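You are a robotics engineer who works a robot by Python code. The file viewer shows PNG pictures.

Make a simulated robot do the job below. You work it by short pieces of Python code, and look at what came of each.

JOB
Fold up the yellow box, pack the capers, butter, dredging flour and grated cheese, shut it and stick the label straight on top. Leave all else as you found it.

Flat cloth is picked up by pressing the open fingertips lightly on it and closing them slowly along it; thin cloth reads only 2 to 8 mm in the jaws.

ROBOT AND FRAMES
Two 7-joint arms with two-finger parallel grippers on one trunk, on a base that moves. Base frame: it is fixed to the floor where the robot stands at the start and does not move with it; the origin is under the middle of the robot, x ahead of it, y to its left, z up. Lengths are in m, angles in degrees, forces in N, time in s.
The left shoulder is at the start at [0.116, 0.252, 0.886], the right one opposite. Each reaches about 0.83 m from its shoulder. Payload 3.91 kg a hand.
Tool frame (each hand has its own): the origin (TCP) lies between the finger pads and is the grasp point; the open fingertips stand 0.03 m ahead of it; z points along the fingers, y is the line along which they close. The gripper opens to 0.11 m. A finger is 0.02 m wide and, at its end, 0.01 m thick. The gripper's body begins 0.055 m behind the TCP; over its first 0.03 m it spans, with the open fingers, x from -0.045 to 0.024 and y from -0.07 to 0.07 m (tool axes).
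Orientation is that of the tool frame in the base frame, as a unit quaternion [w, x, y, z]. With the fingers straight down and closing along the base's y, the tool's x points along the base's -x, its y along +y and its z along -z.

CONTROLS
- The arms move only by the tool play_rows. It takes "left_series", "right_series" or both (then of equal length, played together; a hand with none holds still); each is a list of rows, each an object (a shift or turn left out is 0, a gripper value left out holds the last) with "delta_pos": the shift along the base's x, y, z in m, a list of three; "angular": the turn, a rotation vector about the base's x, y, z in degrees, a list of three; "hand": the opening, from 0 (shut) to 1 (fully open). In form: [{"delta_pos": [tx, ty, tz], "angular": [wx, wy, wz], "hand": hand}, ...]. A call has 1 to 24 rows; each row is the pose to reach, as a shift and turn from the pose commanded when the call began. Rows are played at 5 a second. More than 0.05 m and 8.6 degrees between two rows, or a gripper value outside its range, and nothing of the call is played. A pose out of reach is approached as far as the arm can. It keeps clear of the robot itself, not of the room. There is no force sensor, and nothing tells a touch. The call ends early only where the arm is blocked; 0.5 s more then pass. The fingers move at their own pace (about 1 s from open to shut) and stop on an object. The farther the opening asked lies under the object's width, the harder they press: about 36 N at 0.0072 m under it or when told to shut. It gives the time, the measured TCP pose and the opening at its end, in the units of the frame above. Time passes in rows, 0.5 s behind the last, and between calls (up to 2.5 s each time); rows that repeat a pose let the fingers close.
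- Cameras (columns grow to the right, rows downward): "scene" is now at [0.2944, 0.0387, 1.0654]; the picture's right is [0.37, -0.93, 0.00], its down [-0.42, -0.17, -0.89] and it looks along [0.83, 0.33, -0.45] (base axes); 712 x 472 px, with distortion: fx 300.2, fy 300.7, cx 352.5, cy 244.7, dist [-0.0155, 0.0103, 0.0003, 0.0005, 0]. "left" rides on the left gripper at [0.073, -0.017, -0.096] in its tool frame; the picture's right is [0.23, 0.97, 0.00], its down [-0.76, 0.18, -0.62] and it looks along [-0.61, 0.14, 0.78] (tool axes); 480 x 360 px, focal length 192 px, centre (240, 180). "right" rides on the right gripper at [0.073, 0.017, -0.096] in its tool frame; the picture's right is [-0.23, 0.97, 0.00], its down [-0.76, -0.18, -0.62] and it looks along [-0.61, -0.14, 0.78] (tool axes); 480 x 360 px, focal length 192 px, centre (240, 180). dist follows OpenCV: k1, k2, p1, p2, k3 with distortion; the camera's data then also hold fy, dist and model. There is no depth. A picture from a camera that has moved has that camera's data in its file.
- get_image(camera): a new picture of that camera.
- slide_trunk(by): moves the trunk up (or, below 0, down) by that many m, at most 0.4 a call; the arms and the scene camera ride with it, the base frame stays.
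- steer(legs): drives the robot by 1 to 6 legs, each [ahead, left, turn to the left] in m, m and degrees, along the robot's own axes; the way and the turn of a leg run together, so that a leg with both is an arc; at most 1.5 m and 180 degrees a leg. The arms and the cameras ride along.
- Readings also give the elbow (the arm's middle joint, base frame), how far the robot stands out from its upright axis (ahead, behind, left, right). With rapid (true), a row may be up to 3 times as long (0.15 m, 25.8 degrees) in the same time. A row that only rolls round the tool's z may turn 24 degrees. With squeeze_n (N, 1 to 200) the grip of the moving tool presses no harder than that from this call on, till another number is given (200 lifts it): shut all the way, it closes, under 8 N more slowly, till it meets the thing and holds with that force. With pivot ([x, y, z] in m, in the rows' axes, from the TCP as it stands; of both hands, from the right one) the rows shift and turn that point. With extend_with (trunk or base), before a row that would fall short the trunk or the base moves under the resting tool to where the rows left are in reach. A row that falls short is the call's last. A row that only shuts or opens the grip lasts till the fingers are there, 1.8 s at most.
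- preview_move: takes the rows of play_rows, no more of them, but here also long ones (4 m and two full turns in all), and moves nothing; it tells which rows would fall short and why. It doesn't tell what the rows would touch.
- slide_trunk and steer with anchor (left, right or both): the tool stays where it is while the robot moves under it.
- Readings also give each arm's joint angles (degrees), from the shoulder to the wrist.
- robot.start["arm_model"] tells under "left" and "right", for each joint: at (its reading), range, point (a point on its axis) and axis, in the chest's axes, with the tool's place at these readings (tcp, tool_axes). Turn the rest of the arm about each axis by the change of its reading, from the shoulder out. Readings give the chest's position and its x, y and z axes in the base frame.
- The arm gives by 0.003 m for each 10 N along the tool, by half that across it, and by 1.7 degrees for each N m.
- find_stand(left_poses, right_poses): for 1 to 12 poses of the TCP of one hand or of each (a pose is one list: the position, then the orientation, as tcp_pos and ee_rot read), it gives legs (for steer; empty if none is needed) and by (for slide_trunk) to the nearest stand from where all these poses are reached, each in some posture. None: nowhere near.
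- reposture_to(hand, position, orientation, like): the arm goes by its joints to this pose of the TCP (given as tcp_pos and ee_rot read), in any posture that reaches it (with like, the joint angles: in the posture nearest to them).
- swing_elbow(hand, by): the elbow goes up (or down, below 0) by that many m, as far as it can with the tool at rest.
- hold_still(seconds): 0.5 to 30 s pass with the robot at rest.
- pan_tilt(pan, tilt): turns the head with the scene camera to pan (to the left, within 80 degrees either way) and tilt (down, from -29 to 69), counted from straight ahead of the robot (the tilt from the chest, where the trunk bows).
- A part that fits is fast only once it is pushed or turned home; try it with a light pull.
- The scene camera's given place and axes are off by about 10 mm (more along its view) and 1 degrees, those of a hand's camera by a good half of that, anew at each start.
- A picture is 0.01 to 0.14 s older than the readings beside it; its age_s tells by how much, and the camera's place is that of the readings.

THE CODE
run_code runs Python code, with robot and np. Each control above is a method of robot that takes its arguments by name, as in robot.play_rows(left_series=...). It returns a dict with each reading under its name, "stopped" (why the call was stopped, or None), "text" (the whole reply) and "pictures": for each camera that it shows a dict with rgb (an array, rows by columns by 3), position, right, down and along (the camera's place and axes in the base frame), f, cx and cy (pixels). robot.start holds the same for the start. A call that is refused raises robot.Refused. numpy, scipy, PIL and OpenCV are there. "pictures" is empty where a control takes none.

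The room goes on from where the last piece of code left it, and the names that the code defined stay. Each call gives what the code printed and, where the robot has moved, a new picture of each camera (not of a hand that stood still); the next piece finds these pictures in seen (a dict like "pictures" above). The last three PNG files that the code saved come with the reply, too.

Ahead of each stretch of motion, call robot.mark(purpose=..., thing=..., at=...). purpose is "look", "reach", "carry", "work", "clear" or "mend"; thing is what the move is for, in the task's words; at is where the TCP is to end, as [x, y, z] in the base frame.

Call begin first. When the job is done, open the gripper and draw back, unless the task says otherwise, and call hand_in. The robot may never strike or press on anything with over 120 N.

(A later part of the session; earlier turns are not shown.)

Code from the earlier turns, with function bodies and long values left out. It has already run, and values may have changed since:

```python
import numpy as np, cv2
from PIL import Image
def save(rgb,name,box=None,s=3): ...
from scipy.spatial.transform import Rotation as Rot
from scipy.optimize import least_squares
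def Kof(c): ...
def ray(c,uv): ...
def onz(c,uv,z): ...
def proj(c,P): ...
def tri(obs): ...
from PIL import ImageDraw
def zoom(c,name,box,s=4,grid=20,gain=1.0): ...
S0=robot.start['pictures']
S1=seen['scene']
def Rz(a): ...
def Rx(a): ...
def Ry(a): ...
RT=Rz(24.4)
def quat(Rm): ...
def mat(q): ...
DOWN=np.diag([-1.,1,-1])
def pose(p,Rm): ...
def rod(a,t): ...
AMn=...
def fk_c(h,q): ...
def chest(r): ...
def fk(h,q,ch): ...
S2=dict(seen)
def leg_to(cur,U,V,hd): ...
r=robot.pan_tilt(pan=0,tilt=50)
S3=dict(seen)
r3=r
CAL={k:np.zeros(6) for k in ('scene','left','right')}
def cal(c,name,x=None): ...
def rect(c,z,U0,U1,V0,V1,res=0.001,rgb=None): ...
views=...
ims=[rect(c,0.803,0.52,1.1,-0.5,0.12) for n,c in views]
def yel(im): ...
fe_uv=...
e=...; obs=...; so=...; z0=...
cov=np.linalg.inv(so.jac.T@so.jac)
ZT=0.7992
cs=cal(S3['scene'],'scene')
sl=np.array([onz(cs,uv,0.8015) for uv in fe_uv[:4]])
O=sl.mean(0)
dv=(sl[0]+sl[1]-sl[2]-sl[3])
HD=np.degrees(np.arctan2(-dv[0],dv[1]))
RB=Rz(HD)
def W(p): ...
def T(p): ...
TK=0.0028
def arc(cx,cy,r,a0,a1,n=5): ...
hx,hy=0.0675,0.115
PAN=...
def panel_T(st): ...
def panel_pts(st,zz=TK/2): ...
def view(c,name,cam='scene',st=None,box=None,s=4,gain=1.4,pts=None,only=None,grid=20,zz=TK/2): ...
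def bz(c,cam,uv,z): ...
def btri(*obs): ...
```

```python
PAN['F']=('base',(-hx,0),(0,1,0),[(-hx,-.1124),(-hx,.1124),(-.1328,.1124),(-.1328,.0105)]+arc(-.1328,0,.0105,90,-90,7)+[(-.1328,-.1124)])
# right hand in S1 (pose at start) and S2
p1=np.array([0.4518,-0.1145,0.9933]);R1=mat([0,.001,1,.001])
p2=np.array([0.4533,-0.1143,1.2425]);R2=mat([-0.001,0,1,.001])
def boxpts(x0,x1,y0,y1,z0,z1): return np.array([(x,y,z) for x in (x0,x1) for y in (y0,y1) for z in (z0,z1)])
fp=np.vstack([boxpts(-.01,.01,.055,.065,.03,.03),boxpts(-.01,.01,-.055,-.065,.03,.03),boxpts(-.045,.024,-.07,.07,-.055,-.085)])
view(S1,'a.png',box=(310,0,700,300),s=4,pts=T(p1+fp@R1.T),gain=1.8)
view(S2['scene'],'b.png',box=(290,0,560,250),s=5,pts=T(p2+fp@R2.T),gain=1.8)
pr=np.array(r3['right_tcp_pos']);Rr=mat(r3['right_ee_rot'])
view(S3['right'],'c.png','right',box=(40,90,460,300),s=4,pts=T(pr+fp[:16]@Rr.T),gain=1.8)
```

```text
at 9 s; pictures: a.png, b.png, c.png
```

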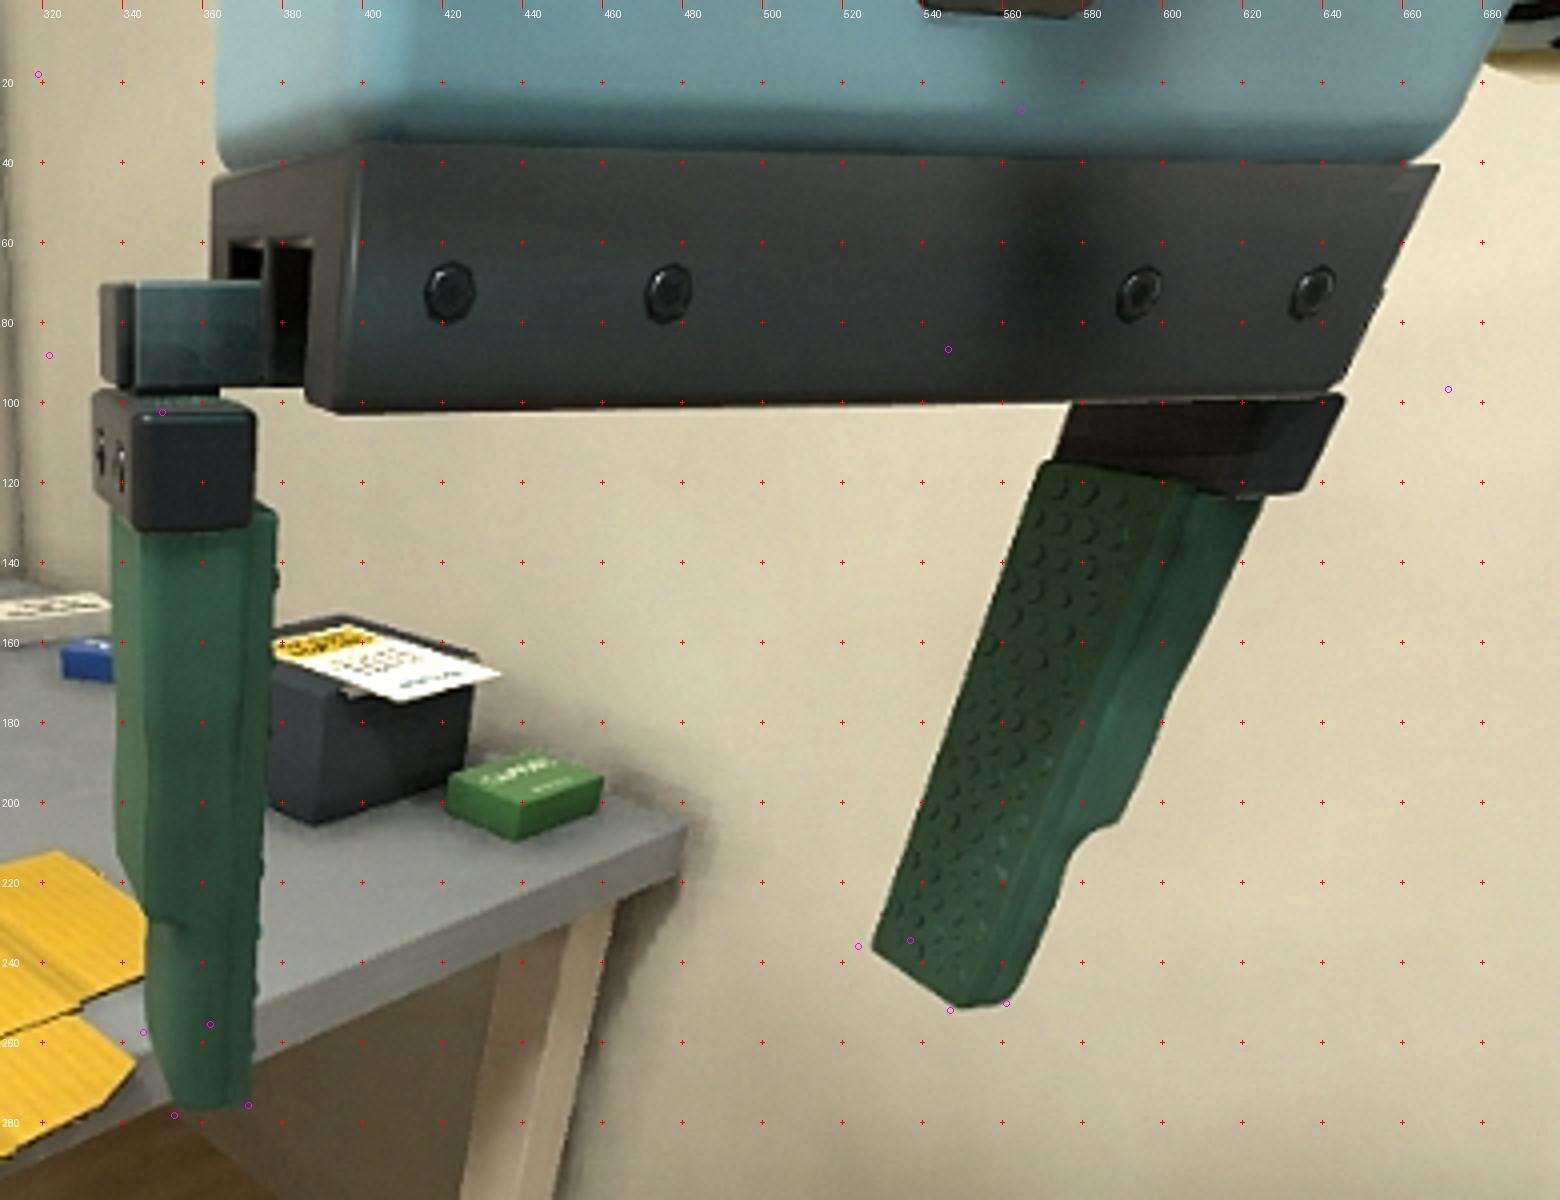

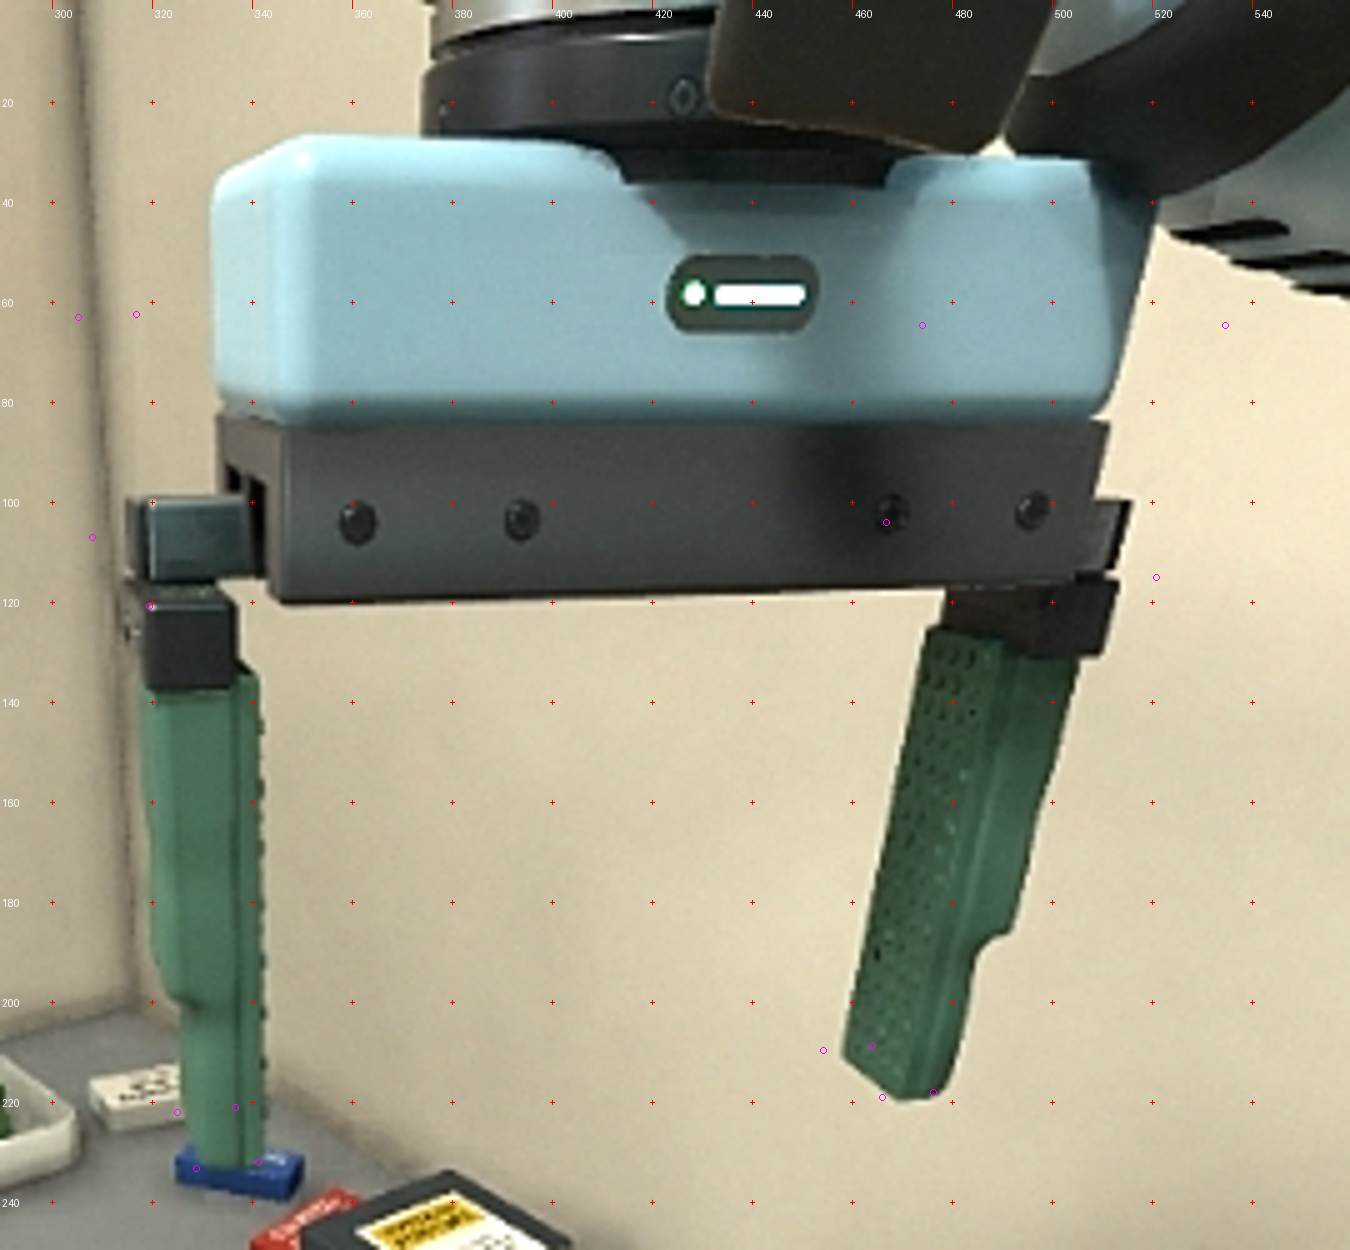

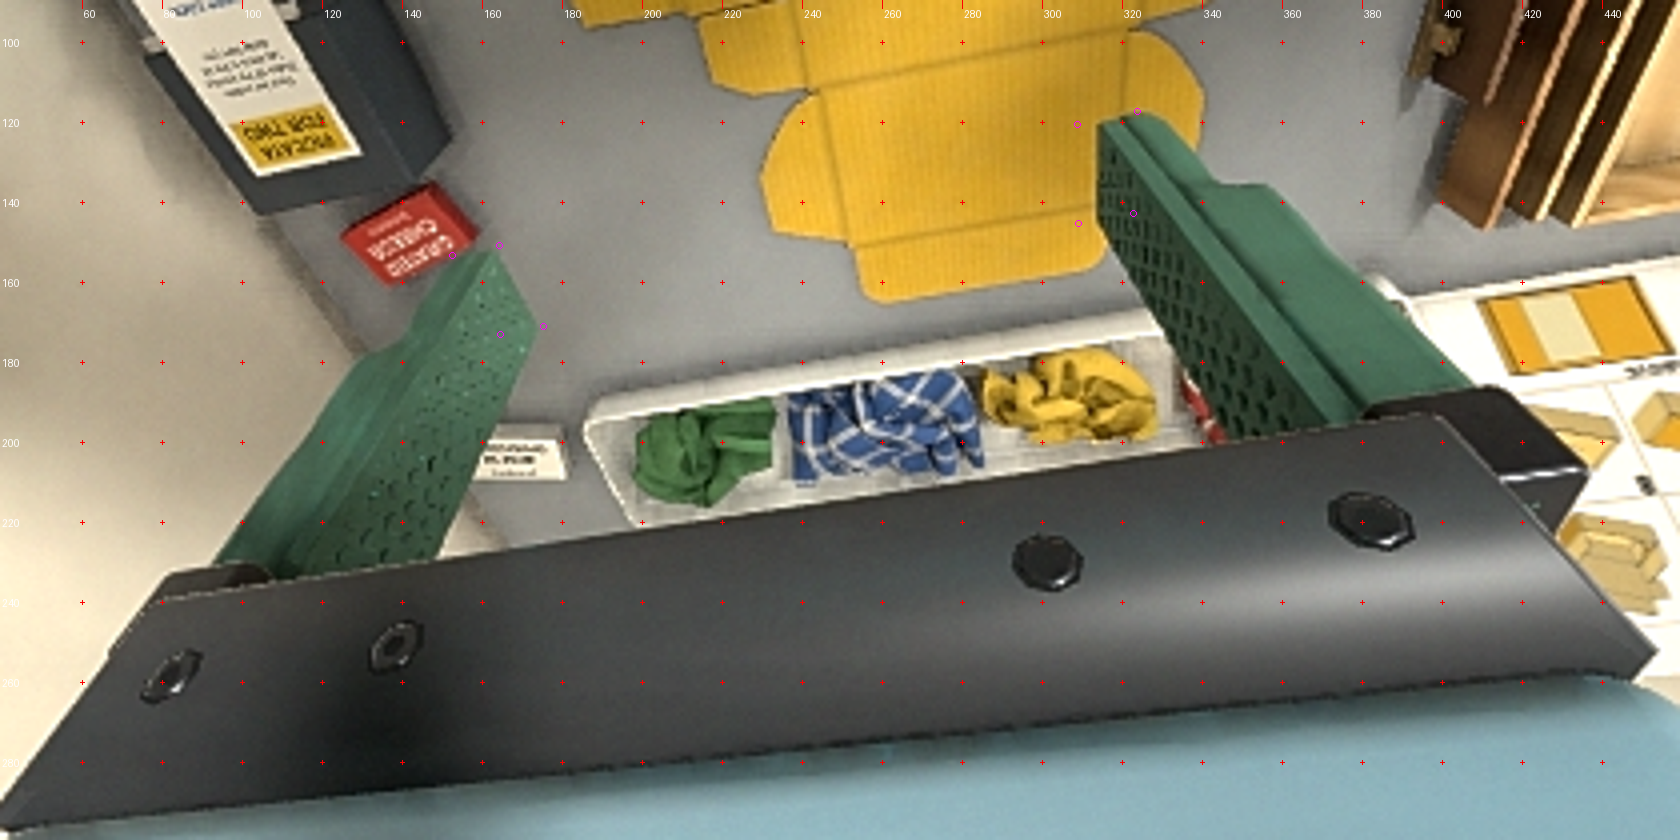

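```python
def ori(pitch=0,lean=0,yaw=0,spin=0):
    # box axes. pitch>0: fingers point ahead; lean>0: wrist to the left (+y); yaw about vertical; spin about the fingers
    return Rz(yaw)@Rx(-lean)@Ry(-pitch)@DOWN@Rz(spin)
def tip2tcp(p,Rm,off=(0,0,0.03)): return np.array(p,float)-Rm@np.array(off,float)
def ik(h,p,Rm,ch,q0,w=0.0,qn=None,n=80):
    m=AMn[h];q=np.array(q0,float);pc=ch[1].T@(W(p)-ch[0]);Rc=ch[1].T@RB@Rm
    for it in range(n):
        t,Rt,P,A=fk_c(h,q);e=np.r_[pc-t,0.3*Rot.from_matrix(Rc@Rt.T).as_rotvec()]
        if np.linalg.norm(e)<1e-4 and it>(15 if w else 0): break
        J=np.vstack([np.cross(A,t-P).T,0.3*A.T])
        mid=m['rg'].mean(1);half=(m['rg'][:,1]-m['rg'][:,0])/2
        Ji=J.T@np.linalg.inv(J@J.T+1e-4*np.eye(6));dq=Ji@e
        if w: dq+=(np.eye(7)-Ji@J)@(-w*((q-mid)/half)**5)
        dq*=min(1,0.3/np.abs(dq).max())
        q=np.clip(q+np.degrees(dq),m['rg'][:,0],m['rg'][:,1])
    return q,np.linalg.norm(e)
def fam(h,p,Rm,ch,N=40):
    rng=np.random.default_rng(0);out=[]
    for i in range(N):
        q,e=ik(h,p,Rm,ch,rng.uniform(*AMn[h]['rg'].T),w=0.5,n=150)
        if e<1e-3 and all(np.abs(q-o).max()>40 for o in out): out.append(q)
    return out
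ch=chest(r3)
for h,p,Rm in [('left',(0,0.06,0.003),ori(0,15)),('left',(0,0.06,0.003),ori(30,15)),('right',(-0.125,-0.05,-0.01),ori(50)),('right',(0,-0.255,0.0),ori()),('right',(0.21,-0.165,0.0),ori(20)),('right',(0,-0.11,0.005),ori())]:
    print(h,p)
    for q in fam(h,tip2tcp(p,Rm),Rm,ch): print('   ',q.round(0),T(fk(h,q,ch)[2][3]).round(2))
print(T(r3['left_tcp_pos']),T(r3['right_tcp_pos']))
```

```text
left (0, 0.06, 0.003)
    [  96.   29.  -86.  107. -106.   75. -105.] [-0.1   0.41  0.23]
    [ 88.  28. -77. 107.  70. -82.  73.] [-0.12  0.4   0.2 ]
left (0, 0.06, 0.003)
    [  99.   30. -102.  125. -147.   74.  -73.] [-0.1   0.41  0.24]
    [ 67.  28. -69. 125.  23. -88.  81.] [-0.18  0.4   0.11]
right (-0.125, -0.05, -0.01)
    [ 116.  -14. -141.  137. -144.  107.  -13.] [-0.05 -0.13  0.31]
    [   8.   11.  -57.  137.  131.   83. -134.] [-0.46 -0.28  0.02]
    [ -0.   5. -50. 137. -51. -75.  39.] [-0.5  -0.25  0.03]
right (0, -0.255, 0.0)
    [  92.   58.  -82.  117. -107.   84. -120.] [-0.18 -0.5   0.26]
    [ -40.  134.   38.  117.  -91.   52. -115.] [-0.13 -0.46  0.41]
    [-42. 133.  40. 117.  88. -54.  65.] [-0.13 -0.47  0.4 ]
    [ 87.  58. -75. 117.  71. -88.  59.] [-0.18 -0.5   0.24]
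right (0.21, -0.165, 0.0)
    [ 105.   32.  -94.   81. -116.   67. -123.] [-0.07 -0.38  0.27]
    [ 90.  30. -70.  81.  51. -79.  49.] [-0.09 -0.38  0.21]
right (0, -0.11, 0.005)
    [ 104.   36.  -94.  112. -105.   83. -101.] [-0.08 -0.4   0.27]
    [ 99.  36. -88. 112.  73. -87.  78.] [-0.09 -0.4   0.25]
[-0.0901  0.261   0.4913] [ 0.0139 -0.0932  0.4429]
at 9 s; pictures: none, as the robot has not moved
```

```python
from scipy.optimize import minimize
def simchain(path,my,sb,mu,rho=0.5):
    Ls=np.array([.136,.066,.1305,.061]);ms=rho*np.array([.136*.5,.0232,.0374,.012]);wd=np.array([.225,.225,.208,.2])
    My=my*wd;k=My/np.radians(sb);q=np.zeros(4);rest=np.zeros(4);N=np.array([.3,.15,.12,.03]);out=[]
    def P(q,xf,zf,psi):
        a=-psi+np.cumsum(q);return np.c_[xf+np.r_[0,np.cumsum(Ls*np.cos(a))],zf+np.r_[0,np.cumsum(Ls*np.sin(a))]]
    Pp=P(q,*path[0])
    for xf,zf,psi in path:
      for rep in range(2):
        def E(q):
            p=P(q,xf,zf,psi);d=np.abs(q-rest);sy=np.radians(sb)
            e=np.where(d<sy,.5*k*d*d,My*(d-sy/2)+0.01*k*(d-sy)**2).sum()+9.81*(ms*(p[1:,1]+p[:-1,1])/2).sum()
            e+=.5*3000*(np.minimum(p[1:,1],0)**2).sum()+(mu*N*np.sqrt((p[1:,0]-Pp[1:,0])**2+1e-8)).sum()
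            return e*1e3
        q=minimize(E,q,method='BFGS',options=dict(gtol=1e-3)).x
        N=0.5*N+0.5*np.minimum(-3000*np.minimum(P(q,xf,zf,psi)[1:,1],0),10)
      Pp=P(q,xf,zf,psi);d=q-rest;sy=np.radians(sb);rest+=np.sign(d)*np.maximum(np.abs(d)-sy,0)
      out.append((np.degrees(q),np.degrees(rest),Pp.copy(),N.copy()))
    return out
def interp(K,n):
    K=np.array(K,float);return np.vstack([np.linspace(a,b,n,endpoint=False) for a,b in zip(K[:-1],K[1:])]+[K[-1:]])
def mk(K,n=8):
    return [(xb-.136*np.cos(np.radians(a)),h+.136*np.sin(np.radians(a)),np.radians(a+f)) for a,xb,h,f in interp(K,n)]
up=[(0,.068,0,0),(25,.04,0,8),(55,.0,0.002,12),(80,-.01,0.004,12),(110,-.005,0.002,8)]
dn=[(90,0,0.002,-5),(60,.02,0.001,-5),(30,.045,0,0),(0,.068,0,15)]
pa=mk(up+dn)
for my,sb,mu in [(.3,20,.4),(.6,20,.4),(.6,10,.4),(.6,35,.4),(1.2,20,.4),(.6,20,.25),(.6,20,.8),(.15,20,.4)]:
    o=simchain(pa,my,sb,mu);t=o[32]
    print(my,sb,mu,'top q',t[0].round(0),'back',t[2][1].round(3),'| end',o[-1][0].round(0),o[-1][1].round(0),'maxx',max(v[2][-1,0] for v in o).round(3))
```

```text
0.3 20 0.4 top q [ 21. 101.  -4.  -0.] back [ 0.026 -0.005] | end [15. 78. -2. -0.] [ 9. 81.  0.  0.] maxx 0.325
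0.6 20 0.4 top q [28. 95. -3. -0.] back [ 0.04  -0.006] | end [15. 73. -1. -0.] [14. 75.  0.  0.] maxx 0.325
0.6 10 0.4 top q [87. 10.  9.  3.] back [0.159 0.06 ] | end [73. -2. -1. -0.] [77.  0.  0.  0.] maxx 0.408
0.6 35 0.4 top q [66. 32. 20.  0.] back [0.125 0.022] | end [16. -2.  1.  0.] [31.  0.  0.  0.] maxx 0.378
1.2 20 0.4 top q [77. 18. 16.  6.] back [0.144 0.041] | end [50. -3. -1. -0.] [57.  0.  0.  0.] maxx 0.396
0.6 20 0.25 top q [76. 19. 17.  6.] back [0.142 0.038] | end [40. -6. -3. -0.] [56.  0.  0.  0.] maxx 0.394
0.6 20 0.8 top q [23. 99. -3. -0.] back [ 0.03  -0.006] | end [15. 78. -1. -0.] [12. 79.  0.  0.] maxx 0.325
0.15 20 0.4 top q [ 18. 104.  -3.  -0.] back [ 0.017 -0.004] | end [ 15.   8. -10.  -0.] [ 4. 28.  0.  0.] maxx 0.325
at 9 s; pictures: none, as the robot has not moved
```

```python
def frame(z,x):
    z=np.array(z,float);z/=np.linalg.norm(z);x=np.array(x,float);x-=z*(x@z);x/=np.linalg.norm(x);return np.array([x,np.cross(z,x),z]).T
def Lpose(xf,zf,psi,ln=20,yg=0.06,dg=0.0455,sg=1):
    R0=frame((np.cos(np.radians(ln)),-np.sin(np.radians(ln)),0),(0,sg,0));Rm=Ry(psi)@R0
    tip=np.array([xf,yg,zf+TK/2])+Ry(psi)@np.array([-dg-0.01*np.sin(np.radians(abs(ln))),0,0])
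    return tip2tcp(tip,Rm),Rm
def swing(**k):
    P=[Lpose(.068-.136*np.cos(np.radians(a)),.136*np.sin(np.radians(a)),a,**k) for a in np.linspace(0,110,23)]
    P+=[Lpose(.068-.136*np.cos(np.radians(a)),.136*np.sin(np.radians(a)),110,**k) for a in np.linspace(105,0,22)]
    return P
def follow(h,P,q,ch,w=0.15):
    Q=[];E=[]
    for p,Rm in P:
        q,e=ik(h,p,Rm,ch,q,w=w,n=40);Q.append(q);E.append(e)
    Q=np.array(Q);rg=AMn[h]['rg'];return Q,max(E),np.minimum(Q-rg[:,0],rg[:,1]-Q).min(0),np.abs(np.diff(Q,axis=0)).max()
for ln in (0,20,35):
  for sg in (1,-1):
    P=swing(ln=ln,sg=sg);print('lean',ln,'cam',sg)
    for q in fam('left',*P[0],ch,25):
        Q,e,mg,st=follow('left',P,q,ch)
        if e<2e-3: print('  ',Q[0].round(0),Q[22].round(0),Q[-1].round(0),'margin',mg.min().round(0),'step',st.round(0),T(fk('left',Q[0],ch)[2][3]).round(2))
```

```text
lean 0 cam 1
lean 0 cam -1
lean 20 cam 1
lean 20 cam -1
lean 35 cam 1
lean 35 cam -1
at 9 s; pictures: none, as the robot has not moved
```

```python
for ln in (0,20,40):
    P=swing(ln=ln,sg=1)
    for i in (0,6,12,22,33,44):
        print(ln,i,P[i][0].round(3),[q.round(0).tolist() for q in fam('left',*P[i],ch,14)])
```

```text
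0 0 [-0.144  0.06   0.001] [[-24.0, -17.0, -26.0, 115.0, 9.0, 22.0, -129.0], [19.0, 21.0, -74.0, 115.0, -91.0, -73.0, -3.0]]
0 6 [-0.115  0.06   0.107] [[10.0, -2.0, -56.0, 142.0, -54.0, -80.0, -62.0], [136.0, -17.0, -131.0, 142.0, -135.0, 106.0, -103.0], [130.0, -12.0, -130.0, 142.0, 41.0, -111.0, 70.0]]
0 12 [-0.038  0.06   0.185] [[140.0, 18.0, -107.0, 131.0, -109.0, 79.0, -156.0], [128.0, 20.0, -97.0, 131.0, 67.0, -90.0, 20.0]]
0 22 [0.14 0.06 0.2 ] [[126.0, -3.0, -105.0, 38.0, -60.0, 104.0, 129.0]]
0 33 [0.016 0.06  0.184] []
0 44 [-0.042  0.06   0.072] [[125.0, 15.0, -115.0, 99.0, -64.0, 71.0, 161.0], [107.0, 19.0, -93.0, 99.0, 99.0, -90.0, -13.0]]
20 0 [-0.145  0.07   0.001] [[-0.0, 24.0, -48.0, 122.0, -101.0, -31.0, 7.0], [-20.0, -4.0, -22.0, 122.0, -42.0, 12.0, -67.0]]
20 6 [-0.117  0.07   0.108] []
20 12 [-0.039  0.07   0.186] [[113.0, 36.0, -86.0, 138.0, 57.0, -78.0, 7.0], [80.0, 25.0, -53.0, 138.0, -133.0, 104.0, 167.0], [138.0, 33.0, -110.0, 138.0, -121.0, 60.0, -161.0]]
20 22 [0.141 0.07  0.202] [[122.0, 11.0, -95.0, 52.0, -56.0, 92.0, 133.0], [116.0, 11.0, -80.0, 52.0, 112.0, -98.0, -43.0]]
20 33 [0.016 0.07  0.185] [[115.0, 28.0, -85.0, 94.0, 115.0, -84.0, -22.0]]
20 44 [-0.042  0.07   0.074] [[93.0, 31.0, -77.0, 106.0, 95.0, -83.0, -16.0]]
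40 0 [-0.143  0.079  0.001] [[-12.0, 12.0, -20.0, 124.0, -76.0, 19.0, -19.0], [44.0, 48.0, -92.0, 124.0, -87.0, -47.0, 19.0]]
40 6 [-0.115  0.079  0.107] []
40 12 [-0.037  0.079  0.184] [[61.0, 29.0, -34.0, 139.0, -126.0, 87.0, 148.0], [140.0, 45.0, -121.0, 139.0, -133.0, 32.0, -164.0], [-37.0, 136.0, 56.0, 139.0, 44.0, -29.0, 20.0], [88.0, 47.0, -65.0, 139.0, 58.0, -62.0, -15.0]]
40 22 [0.14  0.079 0.2  ] [[114.0, 22.0, -84.0, 63.0, -52.0, 81.0, 133.0], [107.0, 21.0, -70.0, 63.0, 116.0, -87.0, -43.0]]
40 33 [0.016 0.079 0.183] [[96.0, 35.0, -65.0, 101.0, 110.0, -78.0, -23.0]]
40 44 [-0.042  0.079  0.072] [[-59.0, 142.0, 62.0, 110.0, 131.0, -39.0, -42.0], [78.0, 38.0, -64.0, 110.0, 97.0, -72.0, -25.0]]
at 9 s; pictures: none, as the robot has not moved
```

```python
def swingK(K,n=4,**k):
    return [Lpose(.068-.136*np.cos(np.radians(a)),.136*np.sin(np.radians(a)),ps,**k) for a,ps in interp(K,n)]
K=[(0,0),(0,25),(0,50),(8,70),(30,85),(55,95),(80,102),(110,105),(80,108),(50,110),(25,110),(0,110),(0,90)]
for ln,yg in ((0,.06),(10,.05),(15,.05),(20,.045)):
    P=swingK(K,ln=ln,yg=yg);print('lean',ln)
    for q in fam('left',*P[0],ch,20):
        Q,e,mg,st=follow('left',P,q,ch)
        print('  ',round(e,4),Q[0].round(0),Q[8].round(0),Q[28].round(0),Q[-1].round(0),'margin',mg.round(0),'step',st.round(0))
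for Rm in (ori(0,-25),ori(0,-25,0,-90),ori(0,-25,0,90)):
    print(Rm[:,0].round(2))
    for q in fam('right',tip2tcp((0.205,-0.125,0.003),Rm),Rm,ch,20): print('   ',q.round(0),T(fk('right',q,ch)[2][3]).round(2))
```

```text
lean 0
   0.4503 [ -24.  -17.  -26.  115.    9.   22. -129.] [ 11.  -9. -48. 139. -42. -95. -70.] [  98.  -23.   42.   76.  -79. -115. -113.] [  37.  -23.  -20.  119.  -45. -115.  -99.] margin [33.  0. 96.  5. 50.  0. 25.] step 46.0
   0.4503 [ 16.  20. -71. 115. -93. -70.  -2.] [ 11.  -9. -48. 139. -41. -95. -70.] [  98.  -23.   42.   76.  -79. -115. -113.] [  37.  -23.  -20.  119.  -45. -115.  -99.] margin [71.  0. 76.  5. 50.  0. 25.] step 11.0
lean 10
   0.4977 [ -22.  -11.  -26.  118.   -5.   15. -111.] [ 13.  -4. -45. 142. -27. -94. -67.] [ 101.  -23.   52.   90.  -86. -115. -119.] [  41.  -23.  -21.  123.  -15. -115.  -77.] margin [40.  0. 95.  2. 42.  0. 20.] step 24.0
   0.4977 [ 22.  27. -76. 118. -88. -66.  -1.] [ 15.  -2. -46. 142. -26. -95. -65.] [ 101.  -23.   52.   90.  -86. -115. -119.] [  41.  -23.  -21.  123.  -15. -115.  -77.] margin [69.  0. 71.  2. 42.  0. 20.] step 24.0
   0.4951 [-26. -21. -20. 118. 136. -20. 103.] [  6. -11. -42. 142. 150.  89. 103.] [101. -23.  53.  92.  92. 115.  60.] [ 37. -23. -15. 123. 144. 115.  82.] margin [39.  0. 94.  1. 13.  0. 45.] step 22.0
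lean 15
   0.0028 [-21.  -7. -25. 120. -18.  13. -95.] [ 17.   3. -45. 144. -17. -94. -62.] [118.  11. -84.  58. 109. -95. -40.] [103.  31. -90. 123.  76. -75.   0.] margin [44. 16. 57.  0. 51.  3. 77.] step 34.0
   0.0028 [ 25.  31. -79. 120. -86. -63.   1.] [ 18.   4. -45. 144. -17. -94. -61.] [118.  11. -84.  58. 109. -95. -40.] [103.  31. -90. 123.  76. -75.   0.] margin [ 51.  23.  57.   0.  51.   3. 111.] step 34.0
   0.5125 [-24. -15. -20. 120. 131. -18. 113.] [  6. -10. -38. 144. 159.  88. 101.] [106. -23.  62. 101.  89. 115.  58.] [ 38. -23. -13. 125. 154. 115.  86.] margin [42.  0. 85.  0.  5.  0. 43.] step 25.0
lean 20
   0.0094 [-19.  -4. -25. 121. -35.  11. -76.] [ 20.   9. -45. 144.  -9. -91. -56.] [116.  13. -80.  60. 109. -93. -40.] [ 99.  33. -87. 124.  75. -73.  -2.] margin [47. 19. 60.  0. 52.  8. 96.] step 23.0
   0.0093 [ 28.  34. -81. 121. -85. -60.   3.] [ 23.  12. -47. 144.  -8. -92. -52.] [116.  13. -80.  60. 109. -93. -40.] [ 99.  33. -87. 124.  75. -73.  -2.] margin [ 54.  35.  60.   0.  52.   9. 120.] step 19.0
   0.5339 [-21.  -9. -22. 121. 127. -15. 120.] [  5.  -9. -35. 144. 164.  86.  99.] [117. -23.  83. 106.  93. 115.  60.] [167. -23. 147. 144. 112.  57.  16.] margin [ 3.  0.  0.  0.  0.  0. 41.] step 64.0
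[-1.  0.  0.]
    [  98.   26.  -77.   57.  -84.   72. -153.] [-0.07 -0.35  0.24]
    [ 88.  22. -54.  57.  77. -83.  26.] [-0.08 -0.34  0.2 ]
[-0.   -0.91 -0.42]
    [ 93.  25. -67.  57. -93.  77. 117.] [-0.07 -0.35  0.22]
    [ 96.  26. -73.  57.  92. -74. -63.] [-0.07 -0.35  0.23]
[-0.    0.91  0.42]
    [ 93.  25. -67.  57. -92.  76. -63.] [-0.07 -0.35  0.22]
    [ 85.  20. -45.  57.  69. -87. 115.] [-0.08 -0.32  0.18]
at 9 s; pictures: none, as the robot has not moved
```

```python
def chmod(dx=0,dy=0,dz=0):
    p=ch[0]+RB@np.array([dx-0.3*dz,dy,dz]);pit=26.85-70*dz
    return p,Rz(25.2)@Ry(pit)
for dx,dy,dz in [(0,0,0),(0,.06,0),(0,.1,0),(-.04,0,0),(-.04,.05,0),(0,0,.06),(0.02,.05,.06),(0.03,0,.11)]:
  c2=chmod(dx,dy,dz)
  for ln,yg in ((12,.028),(22,.028)):
    P=swingK(K,ln=ln,yg=yg)
    q,_=ik('left',*P[0],c2,[25,31,-79,120,-86,-63,1],w=.3)
    Q,e,mg,st=follow('left',P,q,c2)
    Rm=ori(0,-25);qq,e2=ik('right',tip2tcp((0.205,-0.125,0.003),Rm),Rm,c2,[88,22,-54,57,77,-83,26],w=.2)
    print((dx,dy,dz),ln,round(e,4),Q[0].round(0),Q[28].round(0),'margin',mg.round(0),'step',st.round(0),'| pin',round(e2,4),qq[3].round(0))
```

```text
(0, 0, 0) 12 0.0637 [ 18.  23. -72. 116. -90. -60.  -2.] [119.   5. -85.  53. 108. -97. -40.] margin [ 50.  10.  55.   4.  51.   0. 107.] step 61.0 | pin 0.0 57.0
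(0, 0, 0) 22 0.0001 [ 22.  30. -74. 120. -87. -52.   1.] [115.  11. -78.  59. 108. -92. -39.] margin [ 55.  33.  61.   0.  53.  10. 123.] step 16.0 | pin 0.0 57.0
(0, 0.06, 0) 12 0.0508 [ 20.  13. -74. 109. -91. -61.  -5.] [119.  -6. -83.  41. 106. -97. -41.] margin [ 50.   9.  54.  12.  53.   0. 112.] step 49.0 | pin 0.0 57.0
(0, 0.06, 0) 22 0.0001 [ 23.  20. -76. 113. -87. -53.  -4.] [115.   2. -78.  51. 106. -91. -38.] margin [ 55.  22.  59.   8.  55.   6. 120.] step 26.0 | pin 0.0 57.0
(0, 0.1, 0) 12 0.0094 [ 21.   7. -76. 103. -91. -63.  -6.] [119. -16. -80.  26. 101. -99. -46.] margin [ 50.   6.  54.  19.  54.   0. 118.] step 45.0 | pin 0.0 55.0
(0, 0.1, 0) 22 0.0001 [ 24.  13. -77. 108. -87. -54.  -6.] [116.  -6. -77.  42. 105. -92. -39.] margin [ 54.  17.  58.  14.  56.   7. 122.] step 24.0 | pin 0.0 55.0
(-0.04, 0, 0) 12 0.0002 [ 23.  22. -70. 115. -85. -58.  -3.] [ 119.   -6.  -81.   26.  101. -102.  -55.] margin [ 50.  17.  56.   8.  52.   3. 114.] step 32.0 | pin 0.0 34.0
(-0.04, 0, 0) 22 0.0001 [ 27.  29. -71. 118. -82. -50.   1.] [116.   2. -77.  38. 106. -96. -50.] margin [ 54.  25.  62.   5.  53.  17. 122.] step 13.0 | pin 0.0 34.0
(-0.04, 0.05, 0) 12 0.0114 [ 24.  14. -72. 109. -86. -59.  -5.] [ 121.  -22.  -75.    2.   94. -103.  -63.] margin [ 49.   1.  55.   0.  53.   0. 109.] step 33.0 | pin 0.0 34.0
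(-0.04, 0.05, 0) 22 0.0002 [ 27.  21. -73. 113. -81. -51.  -4.] [117.  -9. -73.  25. 101. -97. -53.] margin [ 53.  14.  61.  11.  54.  14. 119.] step 17.0 | pin 0.0 34.0
(0, 0, 0.06) 12 0.0001 [ 18.  22. -74. 103. -93. -61.  10.] [109.   2. -85.  45. 103. -94. -46.] margin [ 60.  25.  54.  12.  57.   4. 119.] step 29.0 | pin 0.0 39.0
(0, 0, 0.06) 22 0.0 [ 22.  28. -76. 106. -92. -54.  14.] [105.   8. -79.  52. 104. -89. -45.] margin [ 65.  31.  61.  10.  57.  23. 127.] step 13.0 | pin 0.0 39.0
(0.02, 0.05, 0.06) 12 0.0001 [ 17.  14. -76.  98. -95. -63.   8.] [109.  -3. -84.  46. 102. -93. -41.] margin [ 60.  17.  53.  17.  58.   0. 119.] step 33.0 | pin 0.0 50.0
(0.02, 0.05, 0.06) 22 0.0001 [ 21.  21. -78. 102. -94. -56.  10.] [105.   4. -79.  54. 103. -87. -40.] margin [ 65.  27.  59.  13.  59.  16. 128.] step 13.0 | pin 0.0 50.0
(0.03, 0, 0.11) 12 0.0001 [ 16.  20. -77.  92. -98. -65.  20.] [100.   5. -85.  51. 100. -90. -44.] margin [ 69.  28.  55.  17.  61.  10. 125.] step 15.0 | pin 0.0 36.0
(0.03, 0, 0.11) 22 0.0 [ 20.  26. -80.  95. -99. -58.  24.] [ 96.  10. -79.  57. 101. -85. -44.] margin [ 74.  33.  62.  15.  62.  28. 128.] step 13.0 | pin 0.0 36.0
at 9 s; pictures: none, as the robot has not moved
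```

```python
from scipy.spatial.transform import Slerp
CMD={};LAST={}
def meas(r,h): return T(r[h+'_tcp_pos']),RB.T@mat(r[h+'_ee_rot'])
def sync(r,hs=('left','right')):
    for h in hs: CMD[h]=meas(r,h)
def rep(r):
    LAST['r']=r
    print('t',r['t'],'stopped',r['stopped'])
    for h in ('left','right'):
        p,Rm=meas(r,h);e=p-CMD[h][0];er=np.degrees(Rot.from_matrix(Rm@CMD[h][1].T).as_rotvec())
        print(' ',h,'tcp',p.round(4),'tip',(p+Rm@[0,0,.03]).round(4),'err mm',(e*1000).round(1),'deg',er.round(1),'gap',r[h+'_finger_gap'],'\n     q',r[h+'_joint angles'],'elbow',T(r[h+'_elbow']).round(2))
def torows(h,P):
    p0,R0=CMD[h];out=[]
    for x in P:
        d=dict(delta_pos=[float(v) for v in RB@(x[0]-p0)],angular=[float(v) for v in RB@np.degrees(Rot.from_matrix(x[1]@R0.T).as_rotvec())])
        if len(x)>2 and x[2] is not None: d['hand']=float(np.clip(x[2]/0.11,0,1))
        out.append(d)
    return out
def pad(A,n): return list(A)+[A[-1]]*(n-len(A))
def play(left=None,right=None,preview=False,**k):
    n=max(len(left or []),len(right or []));a={}
    if left: left=pad(left,n);a['left_series']=torows('left',left)
    if right: right=pad(right,n);a['right_series']=torows('right',right)
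    if preview:
        r=robot.preview_move(**a);print(r['text']);return r
    r=robot.play_rows(**a,**k)
    if left: CMD['left']=left[-1][:2]
    if right: CMD['right']=right[-1][:2]
    rep(r)
    extra=[l for l in r['text'].split('\n') if l.split(':')[0] not in r]
    if extra: print('  TEXT',extra)
    if r['stopped']: print(r['text'])
    return r
def seg(a,b,n=None,v=0.04,w=7.5,ease=False,off=(0,0,0)):
    # poses after a up to b; (p,R[,gap]); 'off' is the tool point that runs straight
    off=np.array(off,float);rv=Rot.from_matrix(b[1]@a[1].T).as_rotvec();pa=a[0]+a[1]@off;pb=b[0]+b[1]@off
    if n is None: n=max(1,int(np.ceil((1.5 if ease else 1)*max(max(np.linalg.norm(b[0]-a[0]),np.linalg.norm(pb-pa))/v,np.degrees(np.linalg.norm(rv))/w))))
    ga=a[2] if len(a)>2 else None;gb=b[2] if len(b)>2 else None;out=[]
    for t in np.linspace(0,1,n+1)[1:]:
        if ease: t=t*t*(3-2*t)
        Rm=Rot.from_rotvec(rv*t).as_matrix()@a[1]
        out.append((pa+(pb-pa)*t-Rm@off,Rm,gb if ga is None or gb is None else ga+(gb-ga)*t))
    return out
def chain(a,*keys,**k):
    out=[]
    for b in keys:
        kk=dict(k)
        if isinstance(b[-1],dict): kk.update(b[-1]);b=b[:-1]
        out+=seg(a,b,**kk);a=out[-1]
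    return out
def TP(p,Rm,g=None,off=(0,0,0.03)): return (tip2tcp(p,Rm,off),Rm,g)
def mark(purpose,thing,p): robot.mark(purpose=purpose,thing=thing,at=[round(float(v),4) for v in W(p)])
c2=chmod(0,0,.06)
LN,YG=24,0.03
g0=Lpose(-.068,0,0,ln=LN,yg=YG);pre=(g0[0]-0.04*g0[1][:,2],g0[1])
qpre,e=ik('left',*pre,c2,[22,28,-76,106,-92,-54,14],w=.2);print(qpre,e)
q0=np.array(r['left_joint angles'])
for t in np.linspace(0,1,11):
    p,Rm,P=fk('left',q0+(qpre-q0)*t,c2);print(T(p).round(2),(RB.T@Rm[:,2]).round(1),T(P[3]).round(2))
```

```text
[ 18.4515  33.2127 -77.3662 109.4393 -97.4089 -54.2798  17.202 ] 8.696480662018789e-06
[-0.12  0.26  0.57] [ 0.1  0.  -1. ] [-0.34  0.46  0.66]
[-0.05  0.33  0.53] [ 0.2 -0.2 -1. ] [-0.35  0.51  0.62]
[-0.    0.39  0.46] [ 0.4 -0.3 -0.9] [-0.36  0.55  0.56]
[0.03 0.45 0.37] [ 0.5 -0.4 -0.8] [-0.37  0.58  0.5 ]
[0.04 0.48 0.27] [ 0.6 -0.4 -0.7] [-0.38  0.59  0.43]
[0.03 0.47 0.16] [ 0.7 -0.4 -0.6] [-0.39  0.59  0.37]
[0.01 0.43 0.06] [ 0.8 -0.4 -0.5] [-0.4   0.58  0.3 ]
[-0.03  0.35 -0.01] [ 0.8 -0.4 -0.4] [-0.4   0.56  0.24]
[-0.07  0.25 -0.04] [ 0.8 -0.4 -0.3] [-0.41  0.52  0.19]
[-0.12  0.15 -0.04] [ 0.9 -0.4 -0.2] [-0.42  0.47  0.14]
[-0.18  0.06  0.  ] [ 0.9 -0.4 -0. ] [-0.42  0.42  0.1 ]
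at 9 s; pictures: none, as the robot has not moved
```

```python
def jpath(h,q0,q1,c,n=21):
    X=[fk(h,q0+(np.array(q1)-q0)*t,c) for t in np.linspace(0,1,n)];p=np.array([T(x[0]) for x in X]);tp=np.array([T(x[0]+x[1][:,2]*.03) for x in X])
    d=p[-1]-p[0];tt=np.clip((p-p[0])@d/(d@d),0,1);dev=np.linalg.norm(p-p[0]-tt[:,None]*d,axis=1).max()
    return dev,tp,np.array([T(x[2][3]) for x in X])
for ps,pp in [(20,(-0.13,0.16,0.15)),(30,(-0.10,0.2,0.2)),(40,(-0.08,0.25,0.2)),(30,(-0.06,0.3,0.2)),(40,(-0.05,0.3,0.25)),(20,(-0.08,0.3,0.15)),(50,(-0.05,0.25,0.2))]:
    Rm=Lpose(0,0,ps,ln=LN)[1]
    q,e=ik('left',np.array(pp),Rm,c2,[40,30,-60,120,0,-70,-20],w=.3)
    dev,tp,el=jpath('left',q0,q,c2);print(ps,pp,q.round(0),round(e,4),'dev',dev.round(2),'minz',tp[:,2].min().round(2))
    P=seg((np.array(pp),Rm),pre);Q,e,mg,st=follow('left',P,q,c2);print('      ',len(P),Q[-1].round(0),round(e,4),mg.round(0),st.round(0))
```

```text
20 (-0.13, 0.16, 0.15) [ 17.  56. -52. 144. -33. -51. -18.] 0.07 dev 0.16 minz 0.09
Traceback (most recent call last):
  File "code21", line 10, in <module>
    P=seg((np.array(pp),Rm),pre);Q,e,mg,st=follow('left',P,q,c2);print('      ',len(P),Q[-1].round(0),round(e,4),mg.round(0),st.round(0))
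                                           ~~~~~~^^^^^^^^^^^^^^^
  File "code16", line 14, in follow
    for p,Rm in P:
        ^^^^
ValueError: too many values to unpack (expected 2)
at 9 s; pictures: none, as the robot has not moved
```

```python
def follow(h,P,q,ch,w=0.15):
    Q=[];E=[]
    for x in P:
        q,e=ik(h,x[0],x[1],ch,q,w=w,n=40);Q.append(q);E.append(e)
    Q=np.array(Q);rg=AMn[h]['rg'];return Q,max(E),np.minimum(Q-rg[:,0],rg[:,1]-Q).min(0),np.abs(np.diff(Q,axis=0)).max()
for ps,pp in [(10,(-0.13,0.08,0.1)),(15,(-0.10,0.1,0.12)),(20,(-0.07,0.1,0.14)),(20,(-0.05,0.15,0.15)),(30,(-0.05,0.1,0.15)),(10,(-0.08,0.15,0.13))]:
    Rm=Lpose(0,0,ps,ln=LN)[1]
    q,e=ik('left',np.array(pp),Rm,c2,[30,30,-65,120,-50,-60,-10],w=.3)
    dev,tp,el=jpath('left',q0,q,c2);print(ps,pp,q.round(0),round(e,4),'dev',dev.round(2),'minz',tp[tp[:,2].argmin()].round(2))
    P=seg((np.array(pp),Rm),pre);Q,e,mg,st=follow('left',P,q,c2);print('      ',len(P),Q[-1].round(0),round(e,4),mg.round(0),st.round(0))
```

```text
10 (-0.13, 0.08, 0.1) [ 22.  39. -68. 134. -59. -51. -13.] 0.0001 dev 0.25 minz [-0.06  0.13  0.09]
       3 [  14.   32.  -72.  109. -101.  -50.   18.] 0.0 [ 79.  55.  75.  17.  63.  65. 154.] 15.0
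15 (-0.1, 0.1, 0.12) [ 28.  42. -64. 139. -42. -53. -18.] 0.0001 dev 0.21 minz [-0.07  0.09  0.11]
       4 [  12.   32.  -70.  109. -102.  -49.   18.] 0.0 [ 77.  55.  77.  11.  62.  66. 154.] 16.0
20 (-0.07, 0.1, 0.14) [ 35.  41. -61. 140. -25. -58. -25.] 0.0001 dev 0.19 minz [-0.04  0.09  0.13]
       5 [  11.   31.  -68.  109. -103.  -47.   19.] 0.0 [ 75.  54.  79.   7.  61.  63. 151.] 18.0
20 (-0.05, 0.15, 0.15) [ 38.  52. -57. 141. -19. -52. -19.] 0.0001 dev 0.16 minz [-0.02  0.14  0.14]
       6 [  10.   31.  -68.  109. -103.  -47.   19.] 0.0 [ 75.  54.  79.   5.  61.  66. 153.] 16.0
30 (-0.05, 0.1, 0.15) [ 43.  39. -58. 141.  -5. -67. -28.] 0.0001 dev 0.2 minz [-0.03  0.09  0.14]
       6 [  10.   31.  -67.  109. -104.  -46.   19.] 0.0 [ 74.  54.  80.   5.  60.  55. 145.] 20.0
10 (-0.08, 0.15, 0.13) [ 28.  52. -60. 138. -47. -46.  -7.] 0.0001 dev 0.19 minz [-0.05  0.14  0.13]
       5 [  13.   32.  -71.  109. -101.  -49.   18.] 0.0 [ 78.  55.  76.  10.  63.  66. 154.] 12.0
at 9 s; pictures: none, as the robot has not moved
```

```python
mark('reach','yellow box front wall',g0[0])
r=robot.slide_trunk(by=0.06);sync(r);rep(r);ch=chest(r);print(T(ch[0]),np.degrees(np.arcsin(-ch[1][2,0])))
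Rm=Lpose(0,0,15,ln=LN)[1];pp=np.array((-0.07,0.15,0.14))
q,e=ik('left',pp,Rm,ch,[33,52,-58,139,-33,-50,-13],w=.3)
dev,tp,el=jpath('left',np.array(r['left_joint angles']),q,ch);print(q.round(0),e,dev,tp[:,2].min())
if e<1e-3 and tp[:,2].min()>0.11:
    r=robot.reposture_to(hand='left',position=[float(v) for v in W(pp)],orientation=[float(v) for v in quat(RB@Rm)],like=[float(v) for v in q])
    CMD['left']=(pp,Rm);rep(r)
```

```text
t 10.2 stopped None
  left tcp [-0.0898  0.261   0.5509] tip [-0.0899  0.261   0.5209] err mm [0. 0. 0.] deg [0. 0. 0.] gap 0.1099 
     q [2.8, 141.2, 52.1, 98.7, -36.9, 100.7, -134.3] elbow [-0.32  0.46  0.66]
  right tcp [ 0.0155 -0.0929  0.5023] tip [ 0.0154 -0.0928  0.4723] err mm [0. 0. 0.] deg [0. 0. 0.] gap 0.1101 
     q [135.7, 23.3, -76.9, 82.8, -66.4, 115.1, -112.2] elbow [-0.11 -0.34  0.55]
[-0.4168  0.0097  0.41  ] 19.22022595017268
[ 28.  52. -59. 140. -34. -48. -14.] 8.320383682724316e-05 0.1731491160635131 0.13281874997185794
Traceback (most recent call last):
  File "code23", line 8, in <module>
    r=robot.reposture_to(hand='left',position=[float(v) for v in W(pp)],orientation=[float(v) for v in quat(RB@Rm)],like=[float(v) for v in q])
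Refused: it found no way there; nothing moved
at 10 s; pictures: scene, right, left
```

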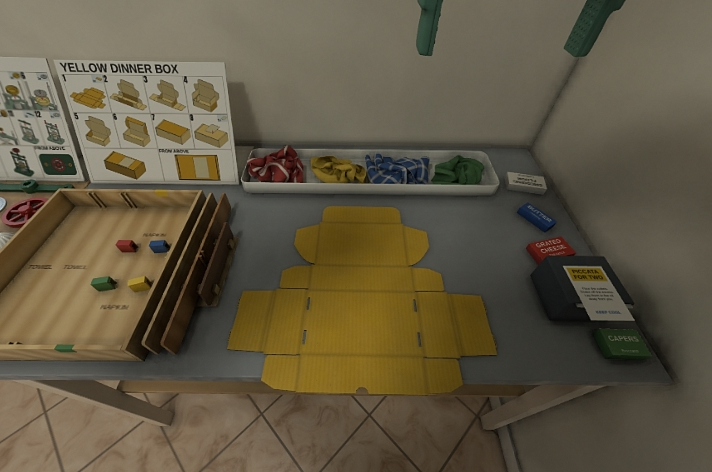

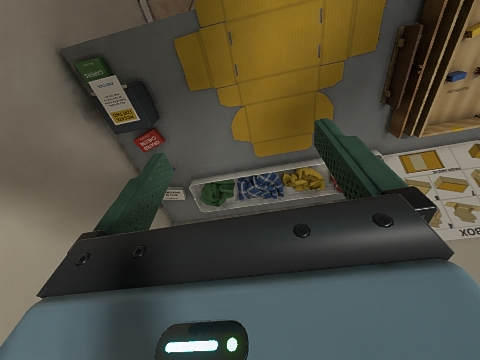

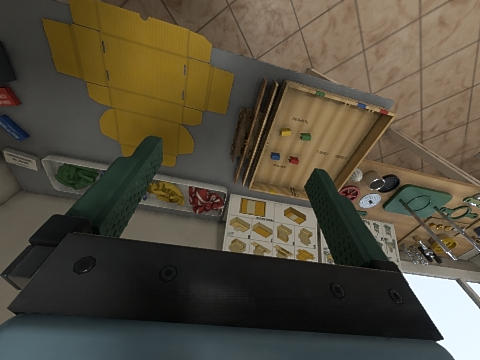

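```python
S4=dict(seen)
for nm,P in [('way',[(pp,Rm)]),('pre',[(pp,Rm),pre]),('grip',[pre,g0])]:
    print('==',nm);x=play(left=P,preview=True)
print({k:v for k,v in x.items() if k not in('text','pictures')})
def fs(left=None,right=None):
    f=lambda P:[[float(v) for v in W(x[0])]+[float(v) for v in quat(RB@x[1])] for x in P]
    a={}
    if left:a['left_poses']=f(left)
    if right:a['right_poses']=f(right)
    return robot.find_stand(**a)['text'].replace('\n',' ')
Ps=swingK(K,n=1,ln=LN,yg=YG)
for x in [(pp,Rm),pre]+Ps: print(x[0].round(3),fs(left=[x]))
```

```text
== way
left hand would fall short: row 1 (row 1: joint 4 at its end (1 is at the shoulder); short by 0.244 m and 73.0 degrees; another posture of the arm reaches the last pose; with extend_with the robot looks for a place from which the rows are in reach)
== pre
left hand would fall short: row 1, 2 (row 1: joint 4 at its end (1 is at the shoulder); short by 0.244 m and 73.0 degrees; another posture of the arm reaches the last pose; with extend_with the robot looks for a place from which the rows are in reach)
== grip
left hand would fall short: row 1, 2 (row 1: joint 4 at its end (1 is at the shoulder); short by 0.408 m and 94.0 degrees; another posture of the arm reaches the last pose; with extend_with the robot looks for a place from which the rows are in reach)
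{'stopped': None, 'left hand would fall short': 'row 1, 2 (row 1: joint 4 at its end (1 is at the shoulder); short by 0.408 m and 94.0 degrees; another posture of the arm reaches the last pose; with extend_with the robot looks for a place from which the rows are in reach)'}
[-0.07  0.15  0.14] legs: [] by: 0.0
[-0.182  0.058  0.001] legs: [] by: 0.0
[-0.145  0.042  0.001] legs: [] by: 0.0
[-0.138  0.042  0.034] legs: [] by: 0.0
[-0.117  0.042  0.06 ] legs: [] by: 0.0
[-0.093  0.042  0.093] legs: [] by: 0.0
[-0.056  0.042  0.146] legs: [] by: 0.0
[-0.003  0.042  0.189] legs: [] by: 0.0
[0.06  0.042 0.211] legs: [] by: -0.1
[0.134 0.042 0.204] legs: [[0.075, -0.075, 0.0]] by: 0.0
[0.068 0.042 0.209] legs: [[0.075, 0.0, 0.0]] by: 0.0
[0.007 0.042 0.178] legs: [] by: 0.0
[-0.029  0.042  0.131] legs: [] by: 0.0
[-0.042  0.042  0.074] legs: [] by: 0.0
[-0.068  0.042  0.078] legs: [] by: 0.0
at 10 s; pictures: scene
```

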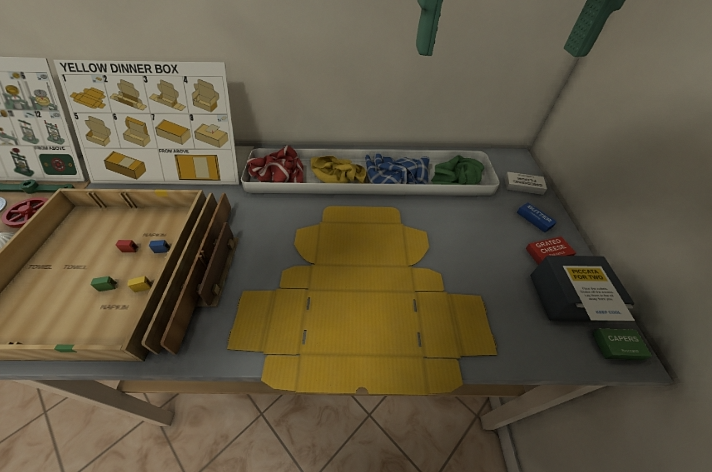

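```python
for x in Ps[4:11]:
    print(x[0].round(3),[ (q.round(0).tolist()) for q in fam('left',x[0],x[1],ch,10)]);play(left=[x],preview=True)
```

```text
[-0.056  0.042  0.146] [[65.0, 25.0, -57.0, 120.0, -120.0, 92.0, 164.0], [99.0, 32.0, -94.0, 120.0, 74.0, -62.0, -3.0]]
left hand would fall short: row 1 (row 1: joint 1, 2, 7 at its end (1 is at the shoulder); short by 0.034 m and 7.0 degrees; another posture of the arm reaches the last pose; with extend_with the robot looks for a place from which the rows are in reach)
[-0.003  0.042  0.189] [[103.0, 29.0, -89.0, 104.0, 96.0, -68.0, -18.0]]
left hand would fall short: row 1 (row 1: joint 1, 7 at its end (1 is at the shoulder); short by 0.098 m and 21.0 degrees; another posture of the arm reaches the last pose; with extend_with the robot looks for a place from which the rows are in reach)
[0.06  0.042 0.211] [[115.0, 21.0, -103.0, 82.0, -59.0, 67.0, 144.0], [103.0, 21.0, -85.0, 82.0, 106.0, -78.0, -31.0]]
left hand would fall short: row 1 (row 1: joint 1, 2, 7 at its end (1 is at the shoulder); short by 0.131 m and 28.0 degrees; another posture of the arm reaches the last pose; with extend_with the robot looks for a place from which the rows are in reach)
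[0.134 0.042 0.204] [[104.0, 9.0, -86.0, 51.0, -68.0, 85.0, 132.0], [102.0, 9.0, -81.0, 51.0, 108.0, -87.0, -47.0]]
left hand would fall short: row 1 (row 1: joint 2, 7 at its end (1 is at the shoulder); short by 0.181 m and 35.0 degrees; another posture of the arm reaches the last pose; with extend_with the robot looks for a place from which the rows are in reach)
[0.068 0.042 0.209] [[110.0, 18.0, -96.0, 74.0, -59.0, 76.0, 143.0], [102.0, 18.0, -83.0, 74.0, 110.0, -83.0, -34.0]]
left hand would fall short: row 1 (row 1: joint 1, 2, 7 at its end (1 is at the shoulder); short by 0.138 m and 29.0 degrees; another posture of the arm reaches the last pose; with extend_with the robot looks for a place from which the rows are in reach)
[0.007 0.042 0.178] [[98.0, 24.0, -85.0, 90.0, 108.0, -77.0, -26.0]]
left hand would fall short: row 1 (row 1: joint 1, 7 at its end (1 is at the shoulder); short by 0.122 m and 26.0 degrees; another posture of the arm reaches the last pose; with extend_with the robot looks for a place from which the rows are in reach)
[-0.029  0.042  0.131] [[82.0, 25.0, -73.0, 96.0, 93.0, -83.0, -21.0]]
left hand would fall short: row 1 (row 1: joint 1, 7 at its end (1 is at the shoulder); short by 0.124 m and 24.0 degrees; another posture of the arm reaches the last pose; with extend_with the robot looks for a place from which the rows are in reach)
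at 10 s; pictures: scene
```

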